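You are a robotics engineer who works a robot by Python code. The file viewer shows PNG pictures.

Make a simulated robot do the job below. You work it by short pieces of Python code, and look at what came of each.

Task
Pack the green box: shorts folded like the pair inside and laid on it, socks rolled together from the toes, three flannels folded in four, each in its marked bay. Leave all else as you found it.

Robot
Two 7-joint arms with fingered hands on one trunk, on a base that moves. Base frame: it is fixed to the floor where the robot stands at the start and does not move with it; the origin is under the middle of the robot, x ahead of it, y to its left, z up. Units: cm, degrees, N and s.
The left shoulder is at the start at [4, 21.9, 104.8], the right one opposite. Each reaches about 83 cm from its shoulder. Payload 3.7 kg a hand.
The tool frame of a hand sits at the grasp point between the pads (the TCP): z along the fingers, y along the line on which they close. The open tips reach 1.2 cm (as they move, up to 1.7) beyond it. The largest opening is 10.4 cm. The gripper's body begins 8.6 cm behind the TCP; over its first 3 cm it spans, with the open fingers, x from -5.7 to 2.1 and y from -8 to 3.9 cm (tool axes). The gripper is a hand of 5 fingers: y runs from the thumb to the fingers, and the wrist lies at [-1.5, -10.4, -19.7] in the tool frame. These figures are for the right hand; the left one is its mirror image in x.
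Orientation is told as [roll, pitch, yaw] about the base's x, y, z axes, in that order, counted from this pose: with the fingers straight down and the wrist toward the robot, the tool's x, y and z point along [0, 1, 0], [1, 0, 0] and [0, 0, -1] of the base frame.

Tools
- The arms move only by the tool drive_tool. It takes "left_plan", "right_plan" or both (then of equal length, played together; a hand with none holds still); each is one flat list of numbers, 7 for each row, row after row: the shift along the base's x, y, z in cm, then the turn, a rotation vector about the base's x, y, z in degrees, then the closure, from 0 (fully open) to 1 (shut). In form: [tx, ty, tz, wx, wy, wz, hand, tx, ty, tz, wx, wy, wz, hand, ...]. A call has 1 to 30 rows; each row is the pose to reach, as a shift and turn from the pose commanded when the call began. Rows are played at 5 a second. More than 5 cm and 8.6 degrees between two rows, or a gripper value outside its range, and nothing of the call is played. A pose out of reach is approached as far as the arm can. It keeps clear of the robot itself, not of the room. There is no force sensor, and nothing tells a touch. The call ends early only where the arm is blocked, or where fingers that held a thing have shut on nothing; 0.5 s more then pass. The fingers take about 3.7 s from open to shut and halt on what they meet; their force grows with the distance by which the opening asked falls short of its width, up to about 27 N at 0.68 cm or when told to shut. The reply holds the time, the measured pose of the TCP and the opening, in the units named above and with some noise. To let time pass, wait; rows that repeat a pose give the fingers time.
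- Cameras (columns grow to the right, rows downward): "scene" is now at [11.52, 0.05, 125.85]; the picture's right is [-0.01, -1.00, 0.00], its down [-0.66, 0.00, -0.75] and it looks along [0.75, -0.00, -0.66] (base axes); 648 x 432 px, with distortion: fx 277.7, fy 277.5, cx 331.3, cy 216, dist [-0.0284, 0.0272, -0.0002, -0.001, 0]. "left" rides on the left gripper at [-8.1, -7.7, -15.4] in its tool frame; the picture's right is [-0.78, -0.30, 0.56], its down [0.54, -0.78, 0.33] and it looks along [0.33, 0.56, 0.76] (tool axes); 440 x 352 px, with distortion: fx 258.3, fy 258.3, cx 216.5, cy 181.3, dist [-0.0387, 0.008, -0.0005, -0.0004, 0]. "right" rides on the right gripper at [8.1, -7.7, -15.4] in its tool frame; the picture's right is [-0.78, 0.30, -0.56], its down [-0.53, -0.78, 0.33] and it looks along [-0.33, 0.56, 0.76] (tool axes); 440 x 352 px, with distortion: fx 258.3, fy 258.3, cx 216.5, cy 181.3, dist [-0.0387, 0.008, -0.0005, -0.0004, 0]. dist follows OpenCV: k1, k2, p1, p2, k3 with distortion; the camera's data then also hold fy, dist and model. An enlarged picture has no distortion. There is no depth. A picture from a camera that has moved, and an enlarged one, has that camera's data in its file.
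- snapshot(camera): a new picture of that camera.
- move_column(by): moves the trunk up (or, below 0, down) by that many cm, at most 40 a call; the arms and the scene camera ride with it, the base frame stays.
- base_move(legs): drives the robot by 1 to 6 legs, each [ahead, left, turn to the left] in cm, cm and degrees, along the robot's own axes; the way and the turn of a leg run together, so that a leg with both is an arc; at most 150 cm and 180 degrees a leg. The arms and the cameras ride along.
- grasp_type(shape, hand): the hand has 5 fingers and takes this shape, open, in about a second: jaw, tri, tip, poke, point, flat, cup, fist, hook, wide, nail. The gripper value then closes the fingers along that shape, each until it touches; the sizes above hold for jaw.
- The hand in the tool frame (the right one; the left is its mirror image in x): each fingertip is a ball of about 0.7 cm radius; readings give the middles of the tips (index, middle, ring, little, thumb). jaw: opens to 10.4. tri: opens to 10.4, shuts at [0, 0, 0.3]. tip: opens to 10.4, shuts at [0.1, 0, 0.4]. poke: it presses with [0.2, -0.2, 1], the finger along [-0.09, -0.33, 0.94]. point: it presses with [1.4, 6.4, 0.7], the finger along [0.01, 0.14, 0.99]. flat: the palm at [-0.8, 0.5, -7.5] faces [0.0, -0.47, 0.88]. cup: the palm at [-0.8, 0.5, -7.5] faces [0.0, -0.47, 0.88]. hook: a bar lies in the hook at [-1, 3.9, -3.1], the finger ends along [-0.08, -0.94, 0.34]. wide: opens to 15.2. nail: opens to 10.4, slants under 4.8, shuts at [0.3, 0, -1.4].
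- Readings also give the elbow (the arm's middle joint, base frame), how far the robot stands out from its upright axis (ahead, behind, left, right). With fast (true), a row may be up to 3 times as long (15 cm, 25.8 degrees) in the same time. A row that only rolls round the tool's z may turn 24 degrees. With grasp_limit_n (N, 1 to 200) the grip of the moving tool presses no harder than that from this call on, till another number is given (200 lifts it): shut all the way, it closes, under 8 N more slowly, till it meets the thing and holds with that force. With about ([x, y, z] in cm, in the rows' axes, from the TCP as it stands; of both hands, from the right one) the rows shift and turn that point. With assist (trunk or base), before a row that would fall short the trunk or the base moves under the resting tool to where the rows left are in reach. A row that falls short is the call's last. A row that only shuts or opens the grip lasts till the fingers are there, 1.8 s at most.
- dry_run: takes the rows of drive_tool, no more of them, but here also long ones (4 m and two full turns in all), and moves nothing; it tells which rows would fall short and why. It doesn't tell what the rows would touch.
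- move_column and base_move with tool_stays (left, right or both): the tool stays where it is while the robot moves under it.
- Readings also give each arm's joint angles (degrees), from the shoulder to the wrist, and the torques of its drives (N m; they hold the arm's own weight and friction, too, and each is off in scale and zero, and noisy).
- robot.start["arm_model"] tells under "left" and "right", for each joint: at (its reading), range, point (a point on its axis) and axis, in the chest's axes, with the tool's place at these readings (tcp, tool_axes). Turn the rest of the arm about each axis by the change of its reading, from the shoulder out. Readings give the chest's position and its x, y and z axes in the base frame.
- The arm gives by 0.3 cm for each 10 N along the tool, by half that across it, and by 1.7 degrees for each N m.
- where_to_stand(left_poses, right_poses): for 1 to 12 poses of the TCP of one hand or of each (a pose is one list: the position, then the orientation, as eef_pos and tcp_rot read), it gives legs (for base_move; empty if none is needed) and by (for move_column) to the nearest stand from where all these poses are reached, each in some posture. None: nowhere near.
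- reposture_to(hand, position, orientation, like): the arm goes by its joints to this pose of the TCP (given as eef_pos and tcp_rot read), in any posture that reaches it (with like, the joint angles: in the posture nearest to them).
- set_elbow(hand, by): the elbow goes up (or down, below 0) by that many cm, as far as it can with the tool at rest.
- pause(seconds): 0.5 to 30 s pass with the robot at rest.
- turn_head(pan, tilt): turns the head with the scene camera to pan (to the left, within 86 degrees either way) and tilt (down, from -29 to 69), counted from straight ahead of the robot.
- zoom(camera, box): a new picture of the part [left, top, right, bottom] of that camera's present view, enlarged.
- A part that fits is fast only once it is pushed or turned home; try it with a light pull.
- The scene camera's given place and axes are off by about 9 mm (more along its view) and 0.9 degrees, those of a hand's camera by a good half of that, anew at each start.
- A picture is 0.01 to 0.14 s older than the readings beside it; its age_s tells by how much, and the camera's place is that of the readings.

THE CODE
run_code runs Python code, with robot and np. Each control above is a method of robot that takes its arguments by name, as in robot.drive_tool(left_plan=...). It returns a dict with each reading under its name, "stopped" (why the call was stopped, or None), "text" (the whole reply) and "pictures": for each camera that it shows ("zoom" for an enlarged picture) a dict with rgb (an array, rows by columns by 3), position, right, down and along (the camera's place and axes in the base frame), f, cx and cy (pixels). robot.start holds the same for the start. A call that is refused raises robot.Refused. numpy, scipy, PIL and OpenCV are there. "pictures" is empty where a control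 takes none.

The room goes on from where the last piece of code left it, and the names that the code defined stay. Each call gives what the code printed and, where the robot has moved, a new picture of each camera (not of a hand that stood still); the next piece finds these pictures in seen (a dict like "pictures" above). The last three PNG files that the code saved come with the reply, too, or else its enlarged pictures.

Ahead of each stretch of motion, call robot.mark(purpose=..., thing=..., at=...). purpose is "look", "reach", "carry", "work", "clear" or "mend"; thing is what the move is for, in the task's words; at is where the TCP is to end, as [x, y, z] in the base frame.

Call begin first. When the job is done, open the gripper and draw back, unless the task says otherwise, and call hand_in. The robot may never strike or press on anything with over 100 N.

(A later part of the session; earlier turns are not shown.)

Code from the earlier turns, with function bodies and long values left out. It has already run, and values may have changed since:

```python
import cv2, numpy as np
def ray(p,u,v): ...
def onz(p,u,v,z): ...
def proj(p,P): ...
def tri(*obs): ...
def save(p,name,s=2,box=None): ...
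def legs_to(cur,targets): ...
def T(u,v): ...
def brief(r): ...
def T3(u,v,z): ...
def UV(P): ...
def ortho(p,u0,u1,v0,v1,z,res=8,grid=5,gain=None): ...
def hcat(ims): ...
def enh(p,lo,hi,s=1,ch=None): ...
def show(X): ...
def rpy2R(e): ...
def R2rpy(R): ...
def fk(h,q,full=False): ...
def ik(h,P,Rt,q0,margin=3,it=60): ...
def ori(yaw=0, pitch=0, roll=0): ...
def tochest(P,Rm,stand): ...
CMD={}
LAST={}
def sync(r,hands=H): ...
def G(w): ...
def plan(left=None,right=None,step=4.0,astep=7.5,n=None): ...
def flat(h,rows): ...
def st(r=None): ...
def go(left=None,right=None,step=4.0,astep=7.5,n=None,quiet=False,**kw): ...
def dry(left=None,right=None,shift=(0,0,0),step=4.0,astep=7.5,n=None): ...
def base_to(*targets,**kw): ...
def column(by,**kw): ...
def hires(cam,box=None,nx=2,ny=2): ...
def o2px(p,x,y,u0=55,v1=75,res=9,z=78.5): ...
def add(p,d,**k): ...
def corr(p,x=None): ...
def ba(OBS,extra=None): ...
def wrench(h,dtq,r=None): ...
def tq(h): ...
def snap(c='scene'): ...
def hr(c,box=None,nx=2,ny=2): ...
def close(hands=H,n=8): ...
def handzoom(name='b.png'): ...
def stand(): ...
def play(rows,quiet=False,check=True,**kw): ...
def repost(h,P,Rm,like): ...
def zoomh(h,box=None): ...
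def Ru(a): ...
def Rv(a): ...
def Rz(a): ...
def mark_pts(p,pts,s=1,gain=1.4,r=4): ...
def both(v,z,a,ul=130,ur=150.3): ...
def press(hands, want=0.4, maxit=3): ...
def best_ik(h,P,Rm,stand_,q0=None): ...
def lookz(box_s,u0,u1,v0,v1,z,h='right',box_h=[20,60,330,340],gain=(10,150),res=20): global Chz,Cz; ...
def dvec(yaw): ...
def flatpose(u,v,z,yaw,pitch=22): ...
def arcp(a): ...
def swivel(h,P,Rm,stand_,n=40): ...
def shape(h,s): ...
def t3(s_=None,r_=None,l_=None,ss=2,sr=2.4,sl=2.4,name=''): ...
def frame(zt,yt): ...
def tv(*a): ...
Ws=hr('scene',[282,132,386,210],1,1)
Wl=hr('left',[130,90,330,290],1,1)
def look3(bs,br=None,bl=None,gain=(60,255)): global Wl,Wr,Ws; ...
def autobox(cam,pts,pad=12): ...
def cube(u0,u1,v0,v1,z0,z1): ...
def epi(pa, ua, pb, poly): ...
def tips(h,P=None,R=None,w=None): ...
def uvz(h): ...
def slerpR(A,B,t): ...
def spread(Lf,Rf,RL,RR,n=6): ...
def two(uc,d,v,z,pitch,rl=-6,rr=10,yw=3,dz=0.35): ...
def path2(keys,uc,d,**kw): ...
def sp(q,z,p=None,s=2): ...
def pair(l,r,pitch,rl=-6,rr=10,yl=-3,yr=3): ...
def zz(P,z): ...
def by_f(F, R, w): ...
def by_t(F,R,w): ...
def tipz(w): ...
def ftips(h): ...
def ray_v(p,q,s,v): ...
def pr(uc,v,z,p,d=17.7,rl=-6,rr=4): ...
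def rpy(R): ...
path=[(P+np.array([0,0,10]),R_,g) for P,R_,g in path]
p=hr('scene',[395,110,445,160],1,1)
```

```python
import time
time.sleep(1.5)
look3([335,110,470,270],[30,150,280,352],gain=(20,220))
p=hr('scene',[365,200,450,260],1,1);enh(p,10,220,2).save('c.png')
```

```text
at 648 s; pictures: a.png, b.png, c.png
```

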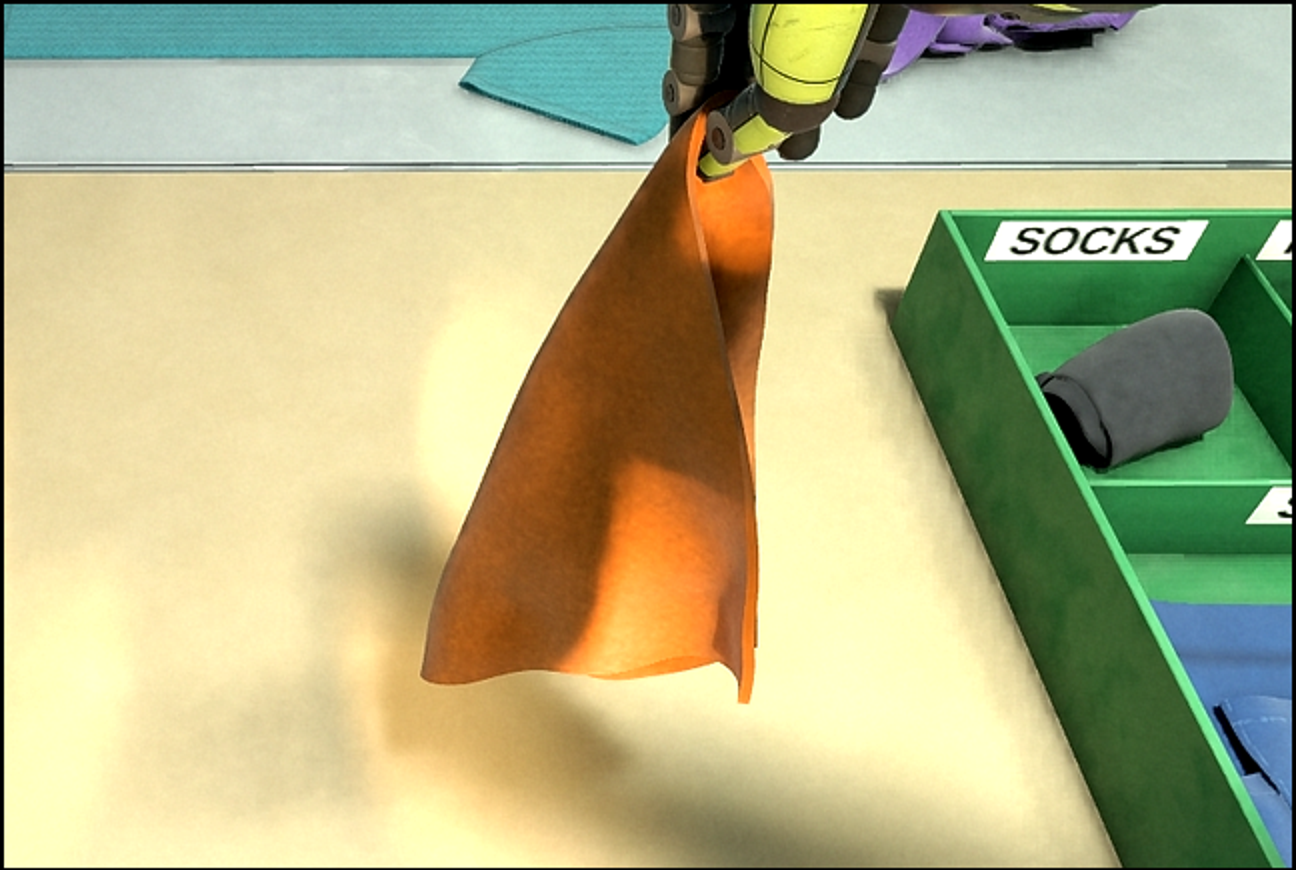

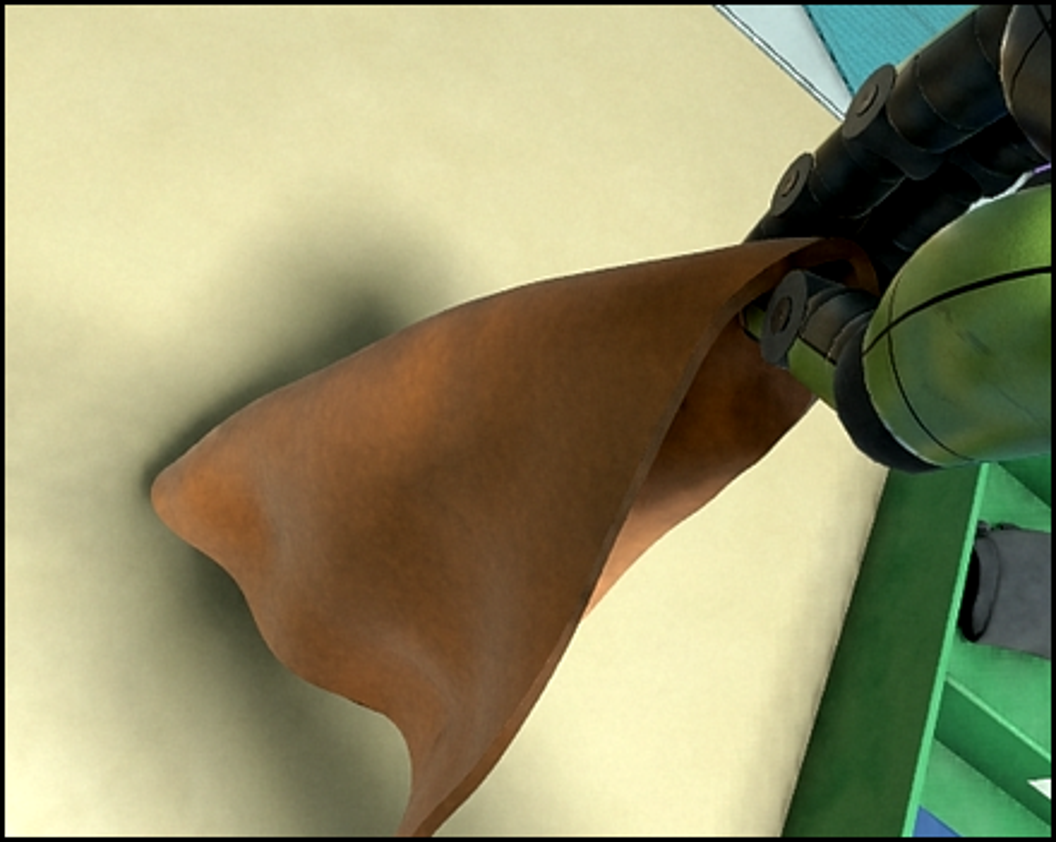

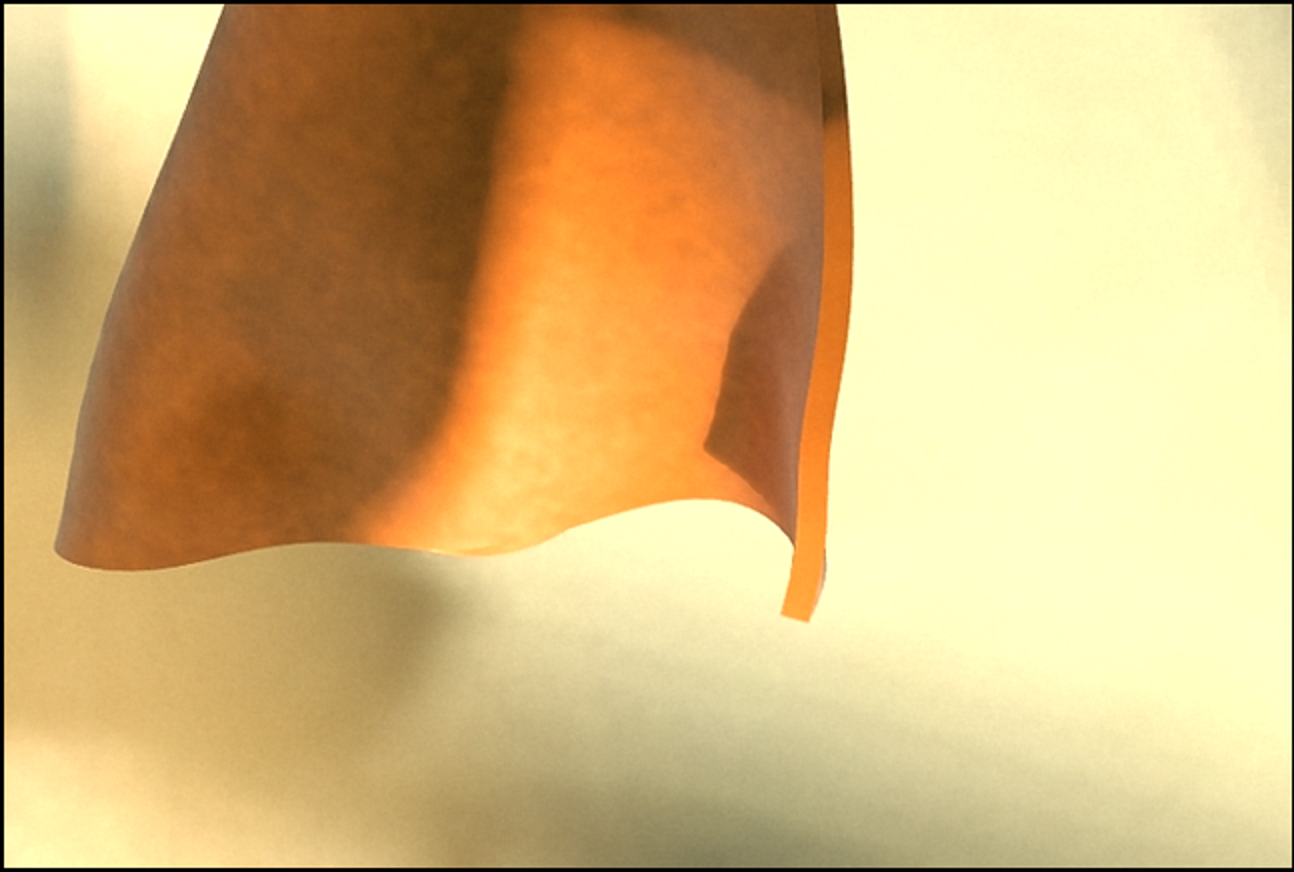

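```python
def ray_d(p,q,s,C,d):
    o=np.array(p['position']);x=onz(p,q[0]/s,q[1]/s,80.0);r=x-o;r/=np.linalg.norm(r)
    b=r@(C-o);disc=b*b-((C-o)@(C-o)-d*d)
    return [np.round(np.r_[UV(o+t*r),(o+t*r)[2]],1) for t in (b-np.sqrt(max(disc,0)),b+np.sqrt(max(disc,0)))]
C=np.array(LAST['right_eef_pos'])
for d in (22,23): print(d,ray_d(Ws,(745,703),2,C,d))
print(LAST["right joints allow a turn about the tool's z of"])
for P,y,p in [((88,28,120),-30,12),((90,28,120),-45,12),((92,30,120),-45,15),((95,30,120),-55,15)]:
    print(P,y,p,end=' ');dry(right=[(T3(*P),ori(y,p,0),None)])
for P,y in [((76,20,99),30),((78,20,99),45),((82,20,99),45),((80,20,99),55)]:
    print(P,y,end=' ');dry(left=[(T3(*P),ori(y,0,-85),None)])
```

```text
22 [array([ 89.3,   5.6, 118.5]), array([97.8, 20.7, 96.8])]
23 [array([ 88.9,   4.7, 119.7]), array([98.2, 21.6, 95.6])]
[140.0, -210.0]
(88, 28, 120) -30 12 6 rows: every row is in reach
right fingertips at the last pose, as now bent (base frame): [[140.4, 11.5, 119.7], [141.4, 10.2, 119.9], [142.5, 8.8, 120.1], [143.6, 7.9, 121.3], [140.1, 10.4, 120.0]]
(90, 28, 120) -45 12 8 rows: every row is in reach
right fingertips at the last pose, as now bent (base frame): [[142.7, 11.1, 119.7], [143.3, 9.6, 119.9], [144.0, 8.0, 120.1], [144.8, 6.8, 121.3], [142.1, 10.2, 120.0]]
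(92, 30, 120) -45 15 8 rows: every row is in reach
right fingertips at the last pose, as now bent (base frame): [[145.0, 12.9, 119.8], [145.6, 11.3, 119.9], [146.3, 9.7, 120.1], [147.0, 8.5, 121.3], [144.4, 11.9, 120.0]]
(95, 30, 120) -55 15 9 rows: every row is in reach
right fingertips at the last pose, as now bent (base frame): [[148.1, 12.3, 119.8], [148.5, 10.7, 119.9], [148.8, 9.0, 120.1], [149.4, 7.7, 121.3], [147.3, 11.5, 120.0]]
(76, 20, 99) 30 12 rows: every row is in reach
left fingertips at the last pose, as now bent (base frame): [[126.3, 7.1, 99.6], [126.1, 7.1, 97.9], [125.6, 7.0, 96.3], [124.3, 6.6, 95.0], [128.6, 1.2, 99.0]]
(78, 20, 99) 45 13 rows: every row is in reach
left fingertips at the last pose, as now bent (base frame): [[127.5, 6.5, 99.6], [127.3, 6.5, 97.9], [126.9, 6.2, 96.3], [125.7, 5.6, 95.0], [131.2, 1.4, 99.0]]
(82, 20, 99) 45 13 rows: every row is in reach
left fingertips at the last pose, as now bent (base frame): [[131.4, 6.0, 99.6], [131.3, 5.9, 97.9], [130.8, 5.7, 96.3], [129.6, 5.0, 95.0], [135.2, 0.8, 99.0]]
(80, 20, 99) 55 13 rows: every row is in reach
left fingertips at the last pose, as now bent (base frame): [[129.0, 6.0, 99.6], [128.9, 5.8, 97.9], [128.4, 5.5, 96.3], [127.4, 4.7, 95.0], [133.6, 1.5, 99.0]]
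at 651 s; pictures: scene
```

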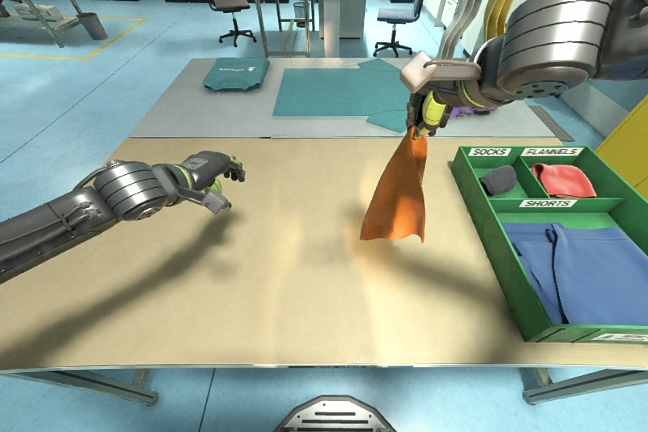

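```python
def smooth(h,P,Rm,g,n):
    P0,R0_,g0=CMD[h];out=[]
    for i in range(1,n+1):
        t=i/n;s=t*t*(3-2*t)*0.7+0.3*t
        out.append((P0+s*(np.array(P)-P0),slerpR(R0_,Rm,s),None if g is None else g0+s*(g-g0)))
    return out
robot.mark(purpose='reach',thing='orange flannel',at=list(T3(84,24,109)))
kr=smooth('right',T3(87,32,128),ori(-32,10,0),None,18)
kl=smooth('left',T3(74,21,109),ori(20,0,-82),G(4.5),18)
go(left=kl,right=kr,step=4.9,astep=8.4)
```

```text
t=656.4 stop=None base=[ 80.09 -22.06] hd=-0.3 zc=123.2
 left uvz=[ 73.91  20.98 109.06] err=[-0.09 -0.02  0.06] a=0.2 w=4.49 q=[  8  41 -28 138  10 -38 117] tq=[ 7.28  3.29  4.16  5.54 -0.56  1.11 -0.12] el=[ 38 -13  99]
 right uvz=[ 86.92  31.89 128.05] err=[-0.08 -0.11  0.05] a=0.4 w=0.16 q=[ 139    9 -116   82   92  -88   94] tq=[17.04  2.81  3.27 -5.02 -1.16 -0.12  0.03] el=[105   3 146]
at 657 s; pictures: scene, right, left
```

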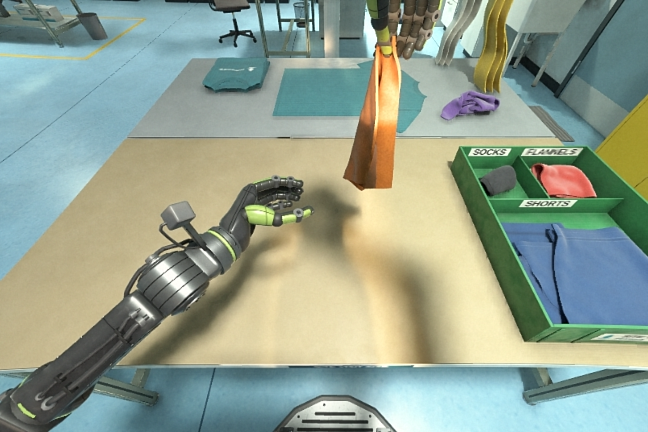

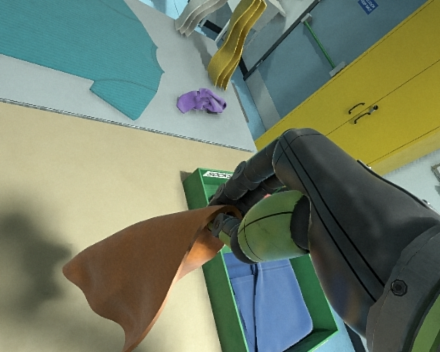

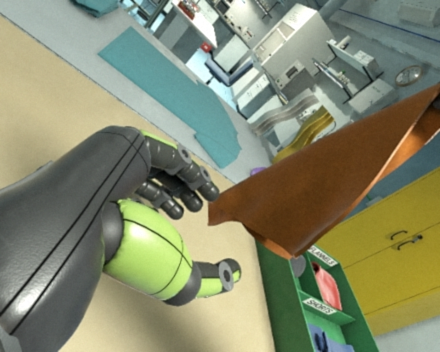

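```python
for i in range(3):
    time.sleep(2); 
    s=snap('scene')
look3([290,90,440,215],[30,150,280,352],[180,100,440,310],gain=(20,220))
```

```text
at 657 s; pictures: a.png, b.png, c.png
```

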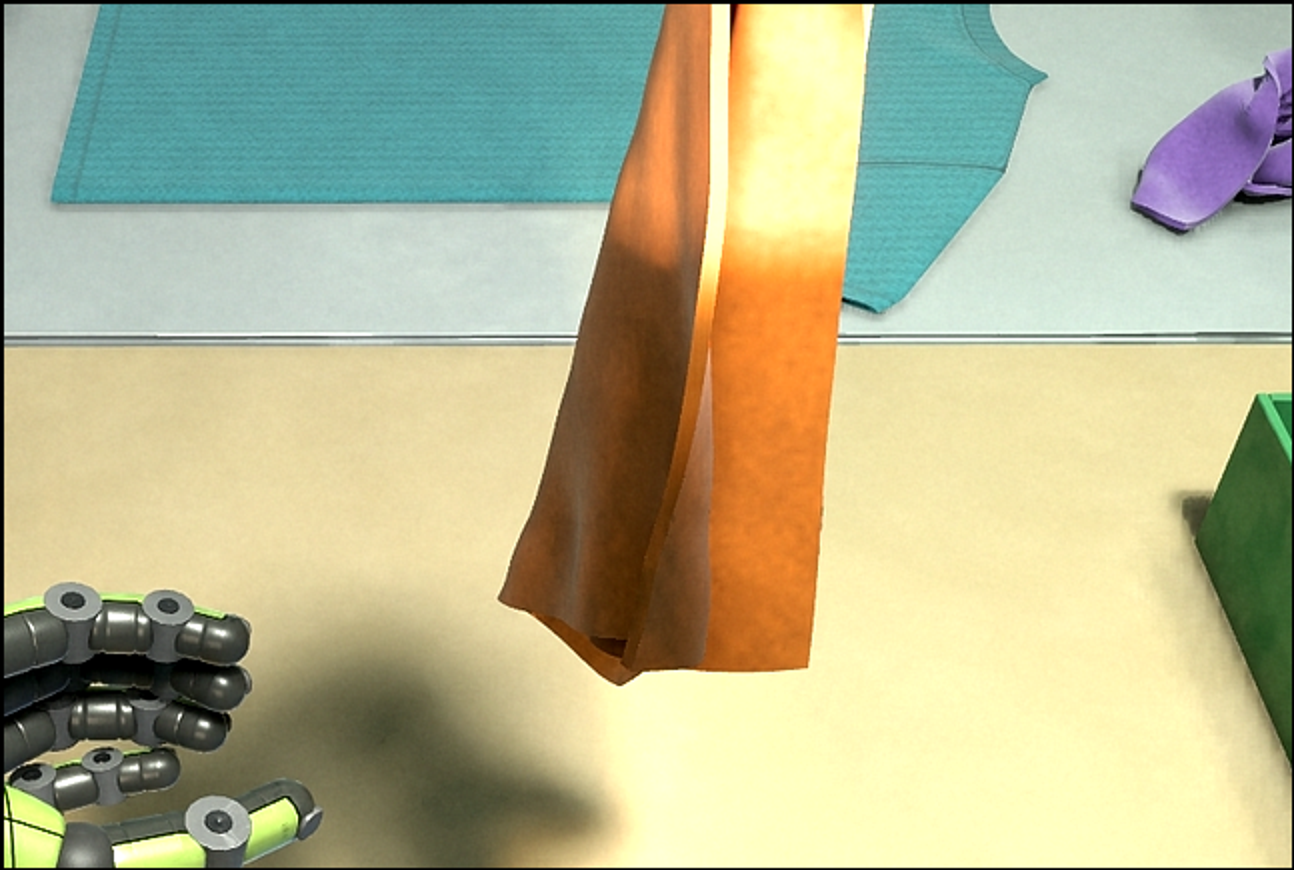

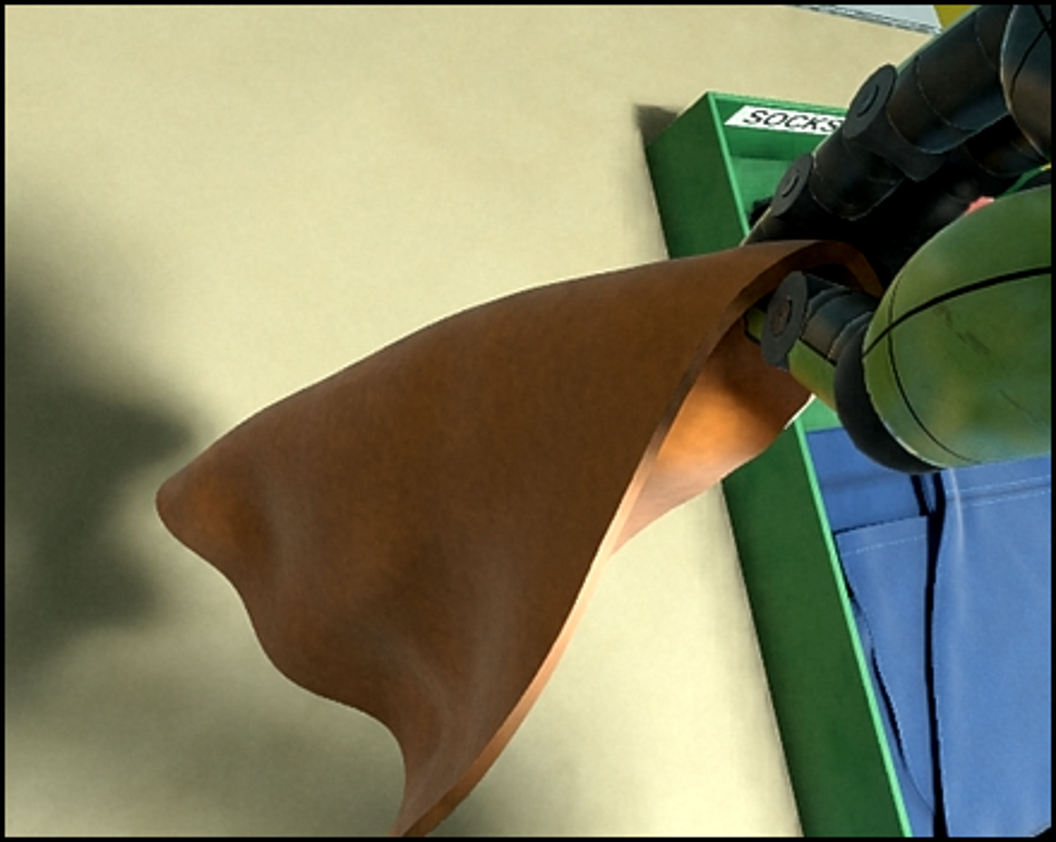

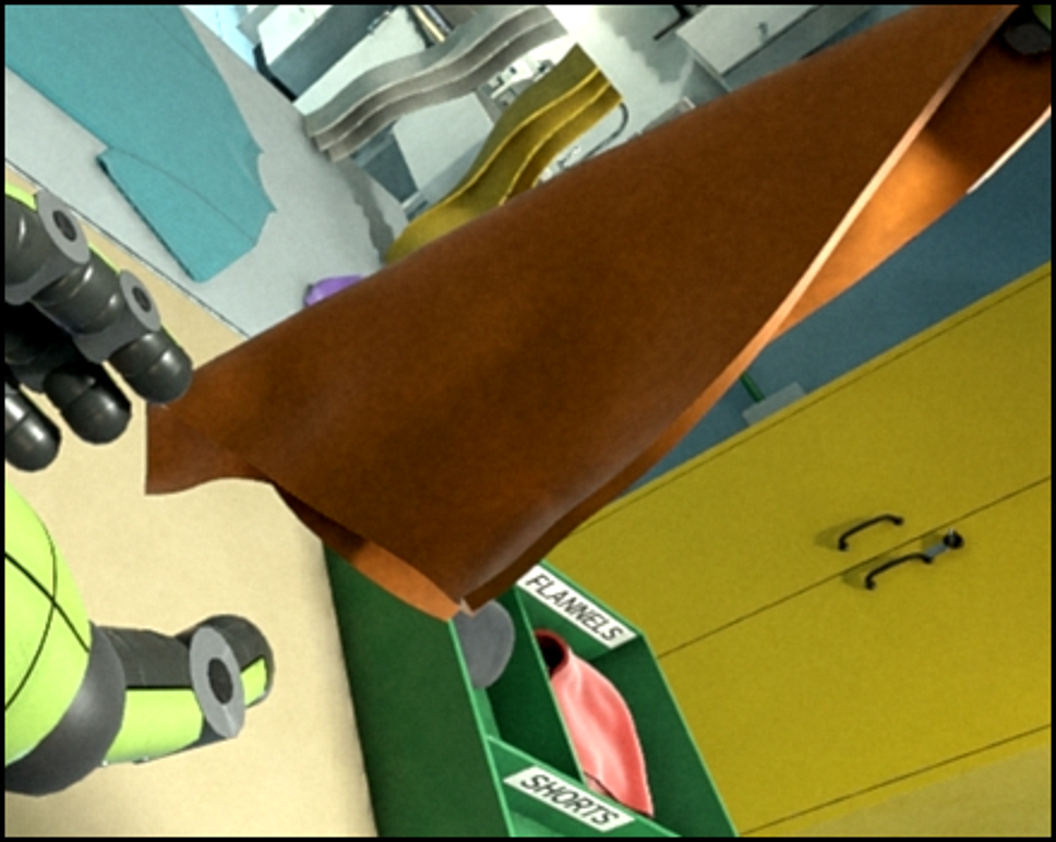

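```python
Q2=t3((627,665),None,(465,604),name='Q2')
Q4=t3((808,667),None,(450,620),name='Q4')
Q3=t3((621,686),None,(147,494),name='Q3')
poly=np.array([(627,665),(645,590),(665,510),(685,420),(703,310),(718,200),(720,10)])
for q in [(520,565),(580,515),(640,468),(700,408),(780,318)]:
    epi(Wl,np.array(q)/2.4,Ws,poly/2)
Ws0,Wl0=Ws,Wl
look3([335,150,405,200],None,[230,190,350,280],gain=(10,170))
```

```text
Q2 [ 84.76  23.71 109.08] [0.1, 0.1]
Q4 [ 90.82  27.53 105.4 ] [0.05, 0.05]
Q3 [86.6  37.61 94.74] [0.01, 0.01]
[ 84.95  24.   110.78] 0.0
[ 85.3   24.7  112.67] 0.0
[ 85.58  25.25 114.51] 0.0
[ 85.9   26.17 116.49] 0.01
[ 86.21  27.57 119.26] 0.0
at 657 s; pictures: a.png, c.png
```

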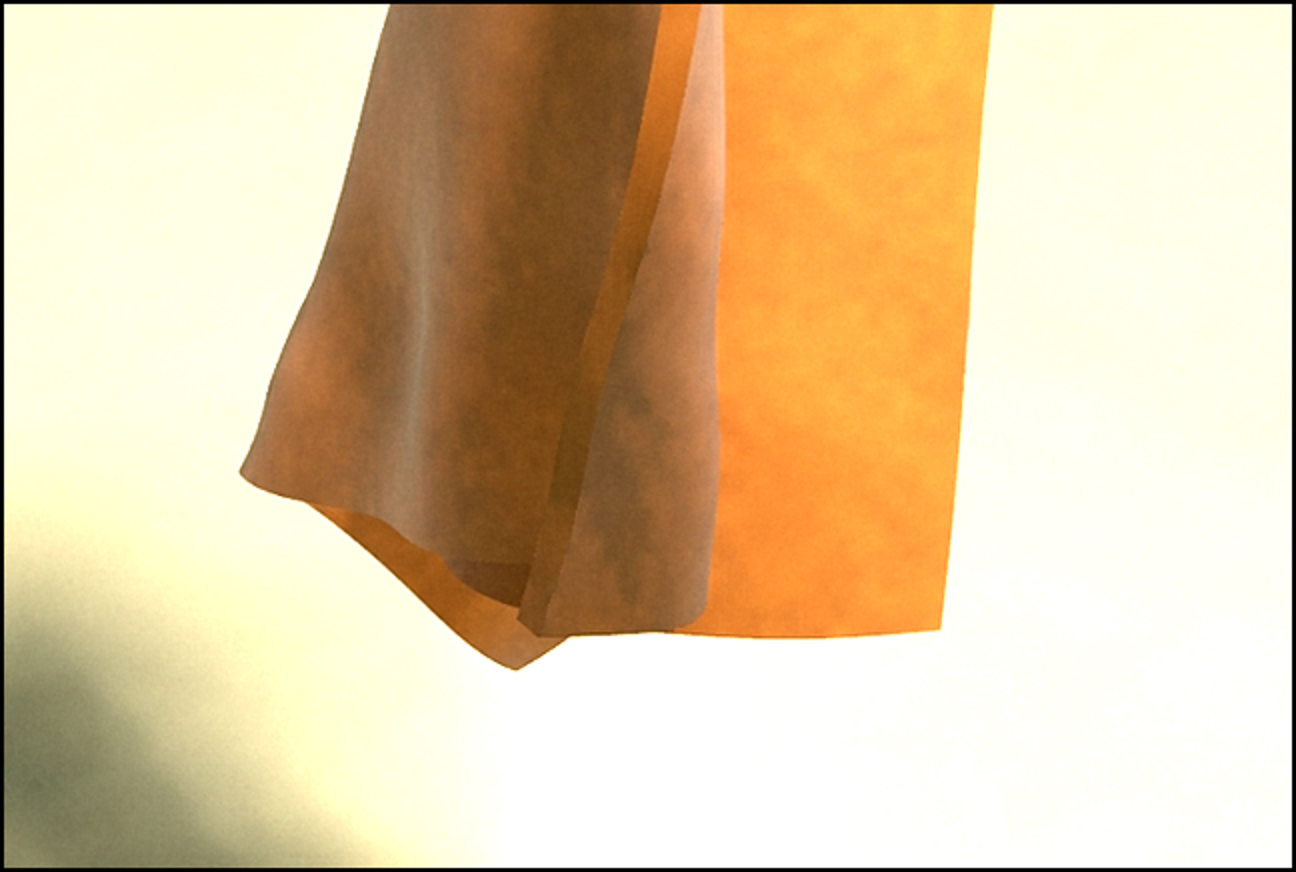

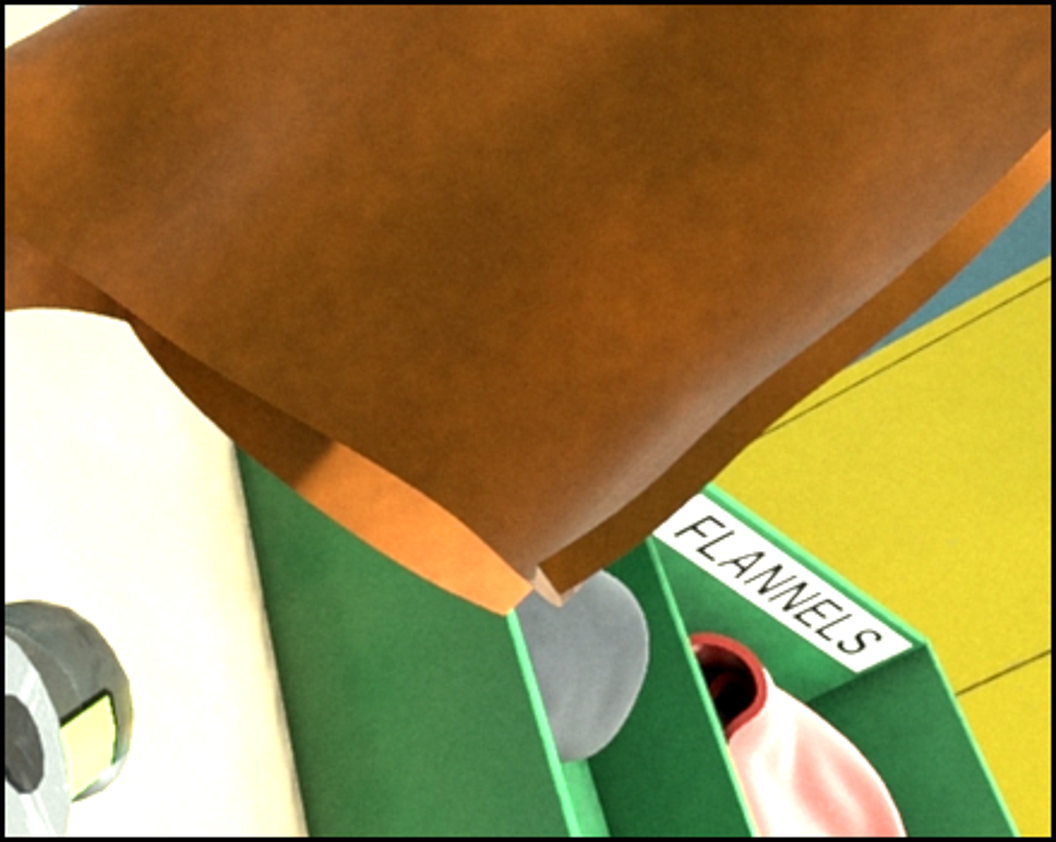

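```python
RLg=ori(40,0,-70)
robot.mark(purpose='reach',thing='orange flannel',at=list(T3(86.5,25.9,110.9)))
go(left=[(T3(82.2,22.2,112.0),ori(37,0,-72),G(3.4)),(T3(86.5,25.9,110.9),RLg,G(3.0))],step=[2.5,1.3],astep=6)
print(ftips('left'))
look3([335,140,420,205],None,[150,150,300,280],gain=(10,190))
```

```text
t=659.7 stop=None base=[ 80.09 -22.06] hd=-0.3 zc=123.2
 left uvz=[ 86.35  25.83 110.98] err=[-0.15 -0.07  0.08] a=0.3 w=3.16 q=[ 32   4 -52 125 -22 -86 118] tq=[11.37 -3.33  3.27  4.41 -0.73  0.98 -0.14] el=[58 -1 97]
 right uvz=[ 87.06  31.92 128.03] err=[ 0.06 -0.08  0.03] a=0.3 w=0.16 q=[ 139    9 -116   82   92  -88   94] tq=[16.82  2.55  3.05 -5.11 -1.16 -0.17  0.02] el=[106   3 146]
[[ 85.47  27.83 111.42]
 [ 84.85  27.43 109.86]
 [ 84.12  27.04 108.33]
 [ 82.72  26.09 107.36]
 [ 87.99  24.26 110.88]]
at 661 s; pictures: scene, left, a.png, c.png
```

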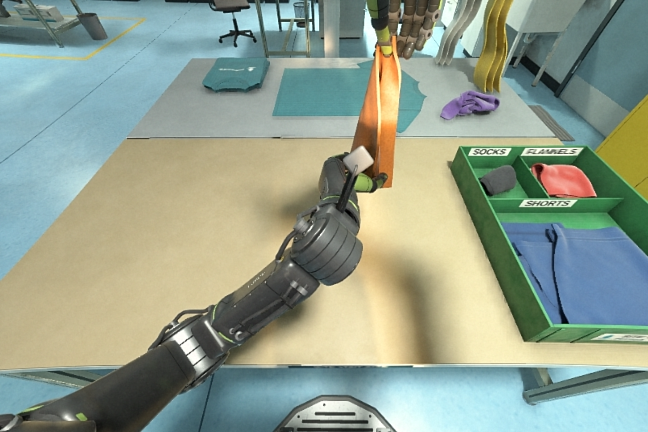

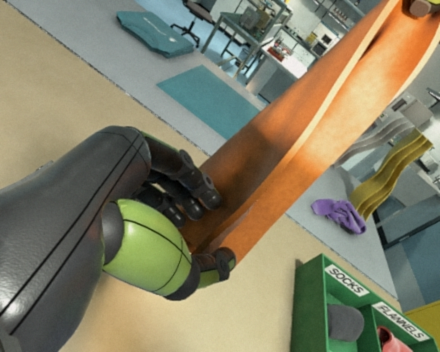

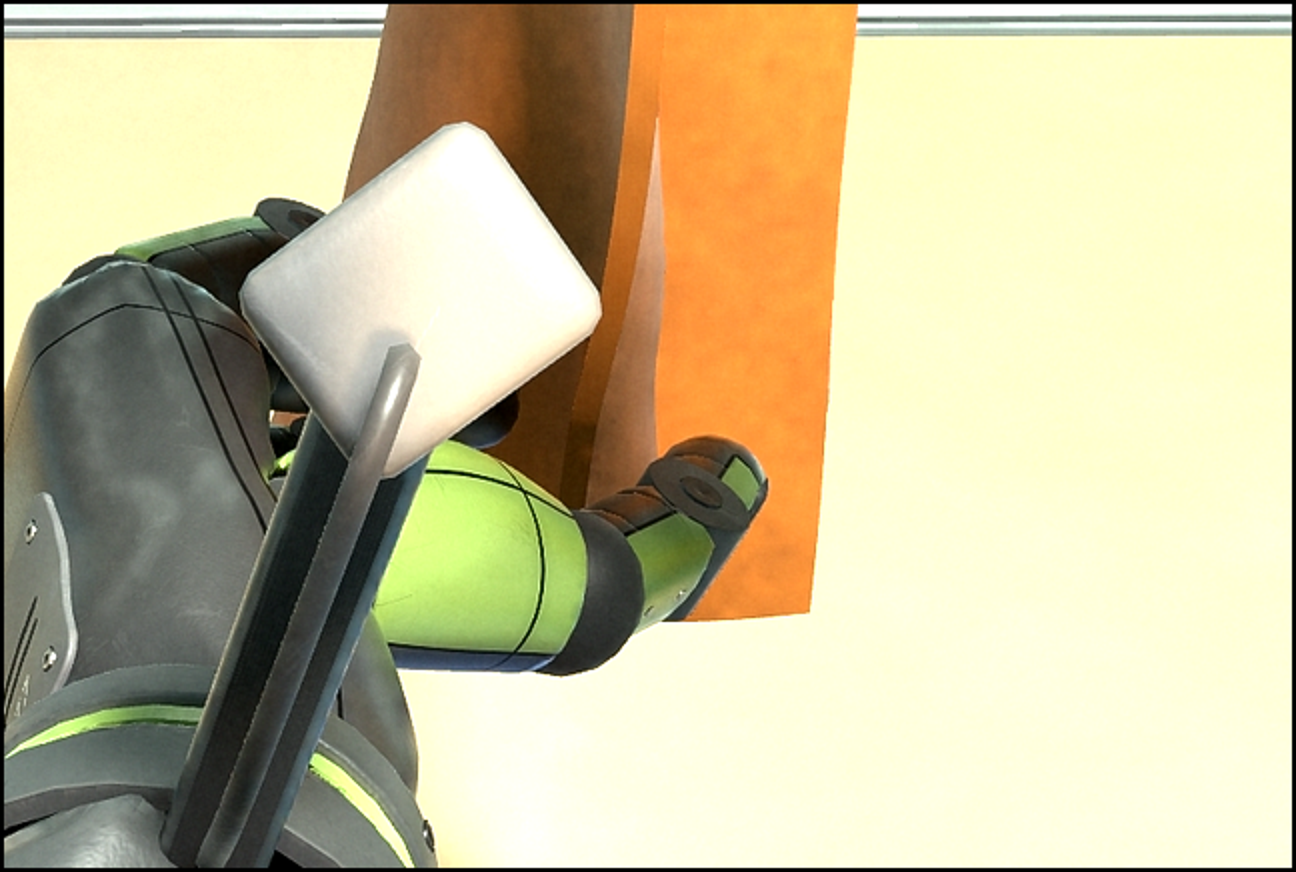

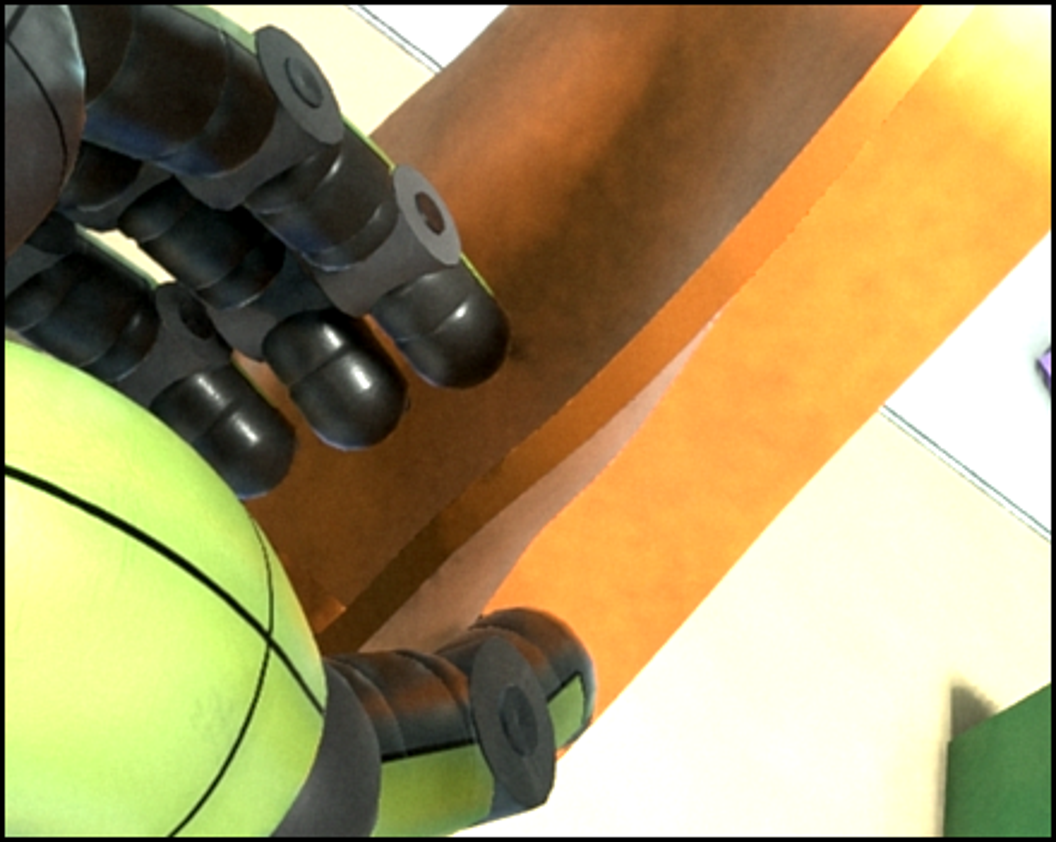

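```python
go(left=[(T3(86.6,25.9,110.9),None,1.0),(None,None,1.0)],n=[7,2])
look3([335,140,420,205],None,[150,150,300,280],gain=(10,190))
```

```text
t=663.5 stop=None base=[ 80.09 -22.06] hd=-0.3 zc=123.2
 left uvz=[ 86.44  25.89 110.98] err=[-0.16 -0.01  0.08] a=0.3 w=0.51 q=[ 32   4 -52 125 -22 -86 118] tq=[11.68 -3.66  2.93  4.63 -0.8   0.87 -0.09] el=[58 -1 97]
 right uvz=[ 87.06  31.91 128.03] err=[ 0.06 -0.09  0.03] a=0.3 w=0.16 q=[ 139    9 -116   82   92  -88   94] tq=[16.95  2.41  3.17 -4.87 -1.24 -0.1   0.02] el=[106   3 146]
at 665 s; pictures: scene, left, a.png, c.png
```

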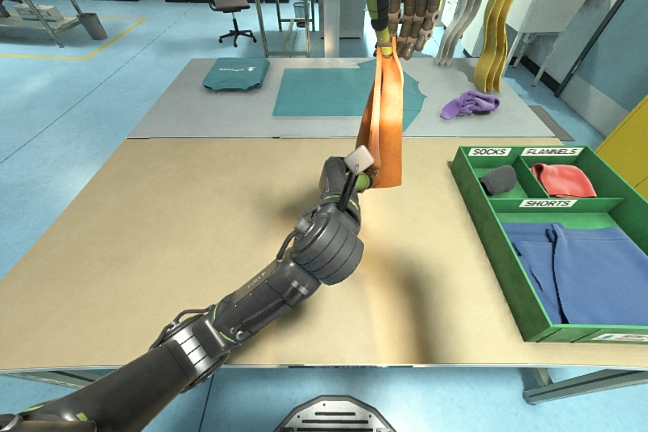

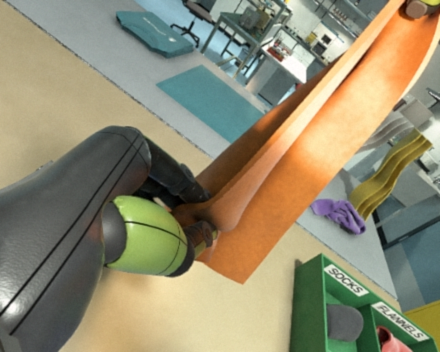

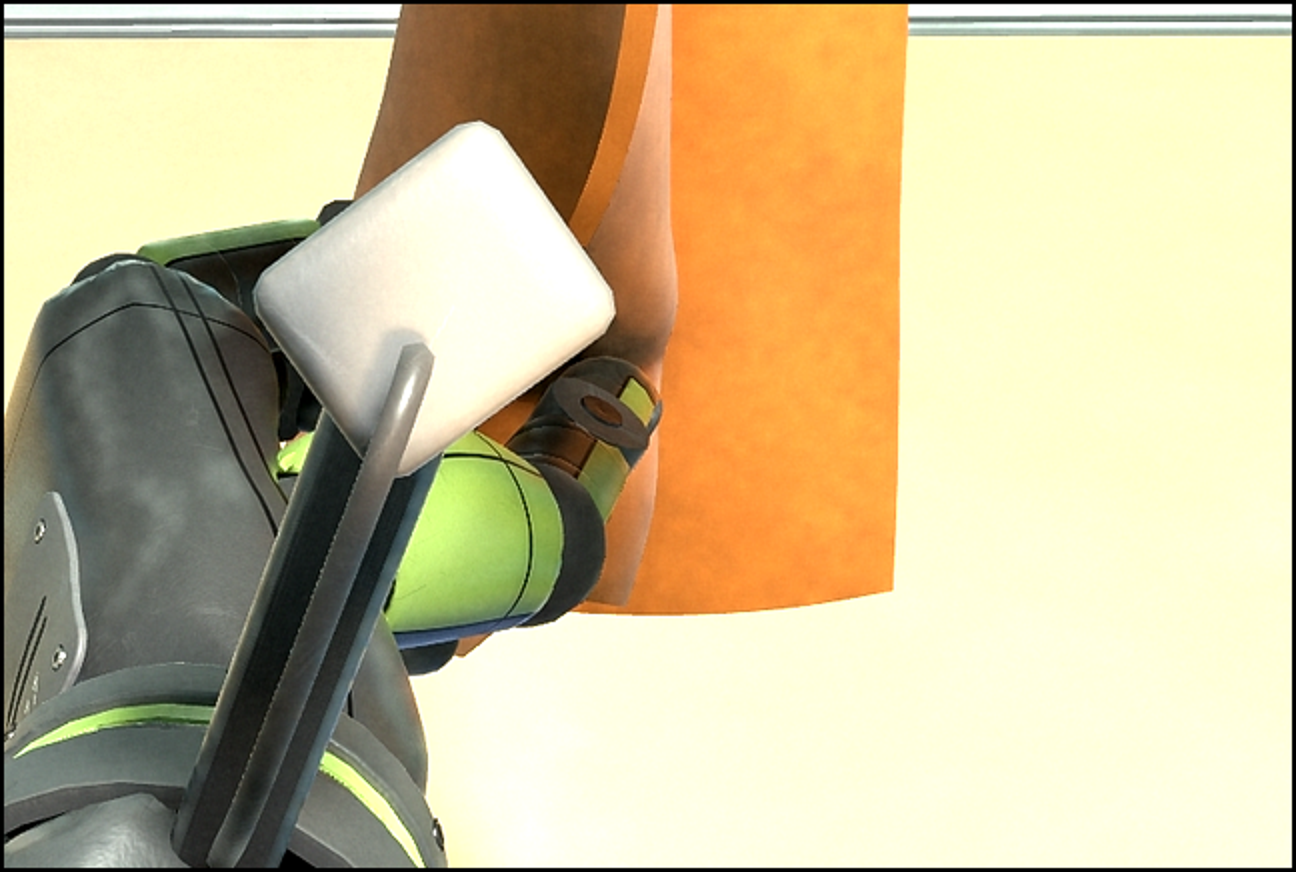

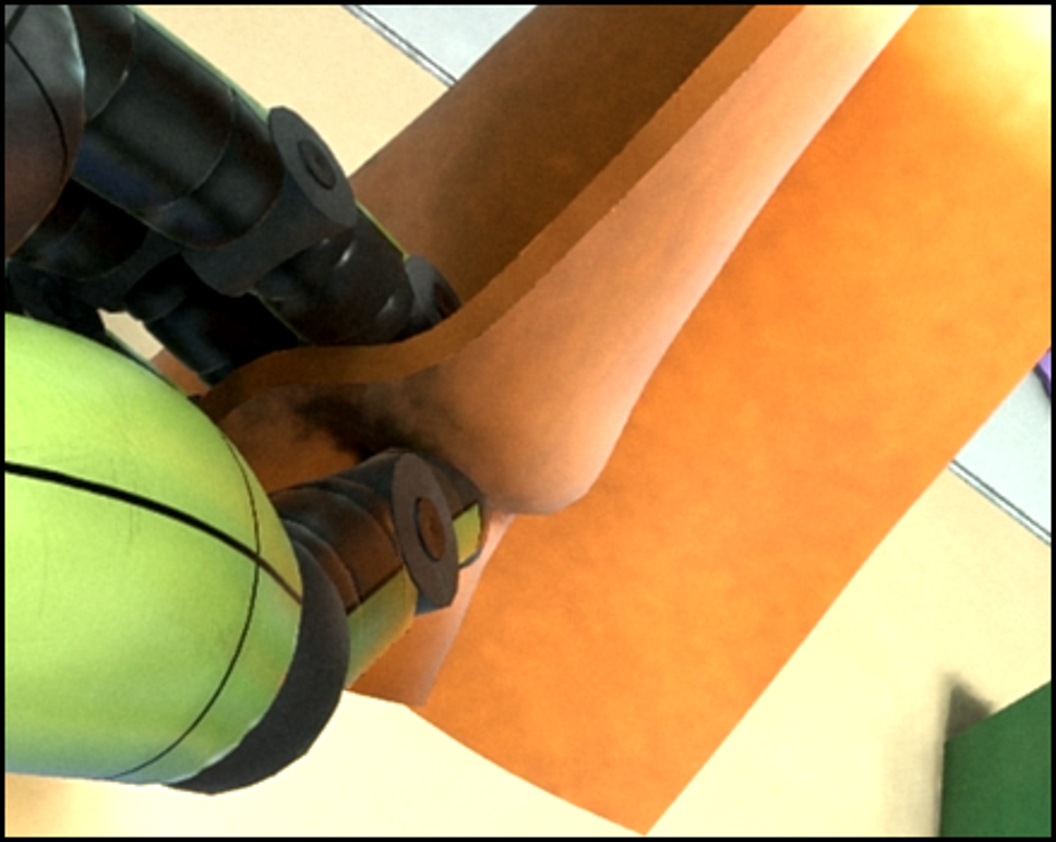

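```python
robot.mark(purpose='work',thing='orange flannel',at=list(T3(89,23.5,106)))
kl,kr=spread((71.2,23.5,106.3),(88.9,23.5,106),ori(-3,0,-12),ori(3,0,8),n=8)
for a,b in zip(kl,kr):print(np.round(UV(a[0]),1),round(a[0][2],1),np.round(UV(b[0]),1),round(b[0][2],1))
dry(left=kl,right=kr,step=3.5,astep=6)
```

```text
[84.7 25.6] 110.3 [88.5 31.4] 126.6
[82.8 25.3] 109.8 [89.7 30.7] 124.7
[80.8 25. ] 109.2 [90.6 29.8] 122.3
[78.9 24.7] 108.6 [91.1 28.7] 119.6
[77.  24.4] 108.0 [91.2 27.6] 116.6
[75.  24.1] 107.4 [91.  26.3] 113.3
[73.1 23.8] 106.9 [90.2 24.9] 109.8
[71.2 23.5] 106.3 [88.9 23.5] 106.0
16 rows: every row is in reach
left fingertips at the last pose, as now bent (base frame): [[123.4, 8.9, 106.1], [121.8, 9.2, 105.8], [120.2, 9.0, 105.8], [118.5, 9.5, 106.6], [122.4, 8.3, 106.4]]
right fingertips at the last pose, as now bent (base frame): [[139.9, 6.8, 105.6], [141.5, 6.3, 105.6], [143.2, 5.8, 105.6], [144.7, 5.8, 106.6], [140.3, 5.8, 106.0]]
at 665 s; pictures: scene
```

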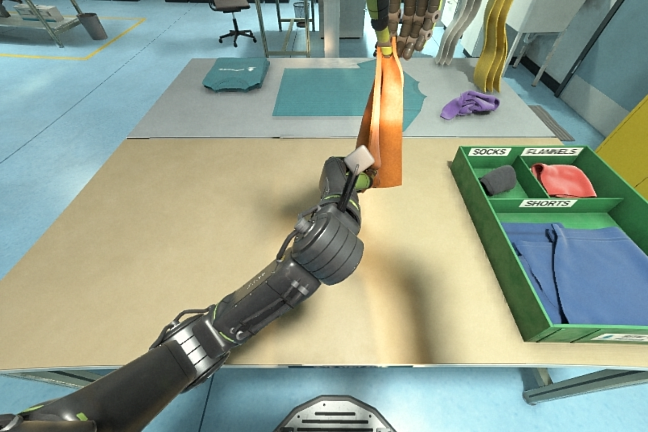

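```python
go(left=kl,right=kr,step=3.5,astep=6)
bs=autobox('scene',cube(65,95,18,30,80,111),6);look3(bs,[0,120,300,352],[140,120,440,352],gain=(10,220))
```

```text
t=669.8 stop=None base=[ 80.09 -22.06] hd=-0.3 zc=123.1
 left uvz=[ 71.1   23.44 106.35] err=[-0.1  -0.06  0.05] a=0.1 w=0.31 q=[ 57  34 -45 125  46 -99  65] tq=[14.95  0.46  5.39  2.2  -0.61  0.52 -0.08] el=[ 42   5 109]
 right uvz=[ 88.87  23.44 106.03] err=[-0.03 -0.06  0.03] a=0.1 w=0.16 q=[ 122   37 -122  124   65  -56   97] tq=[15.15 -1.15  5.1  -2.87 -0.91  0.11 -0.01] el=[120   5 136]
at 671 s; pictures: scene, right, left, a.png, b.png, c.png
```

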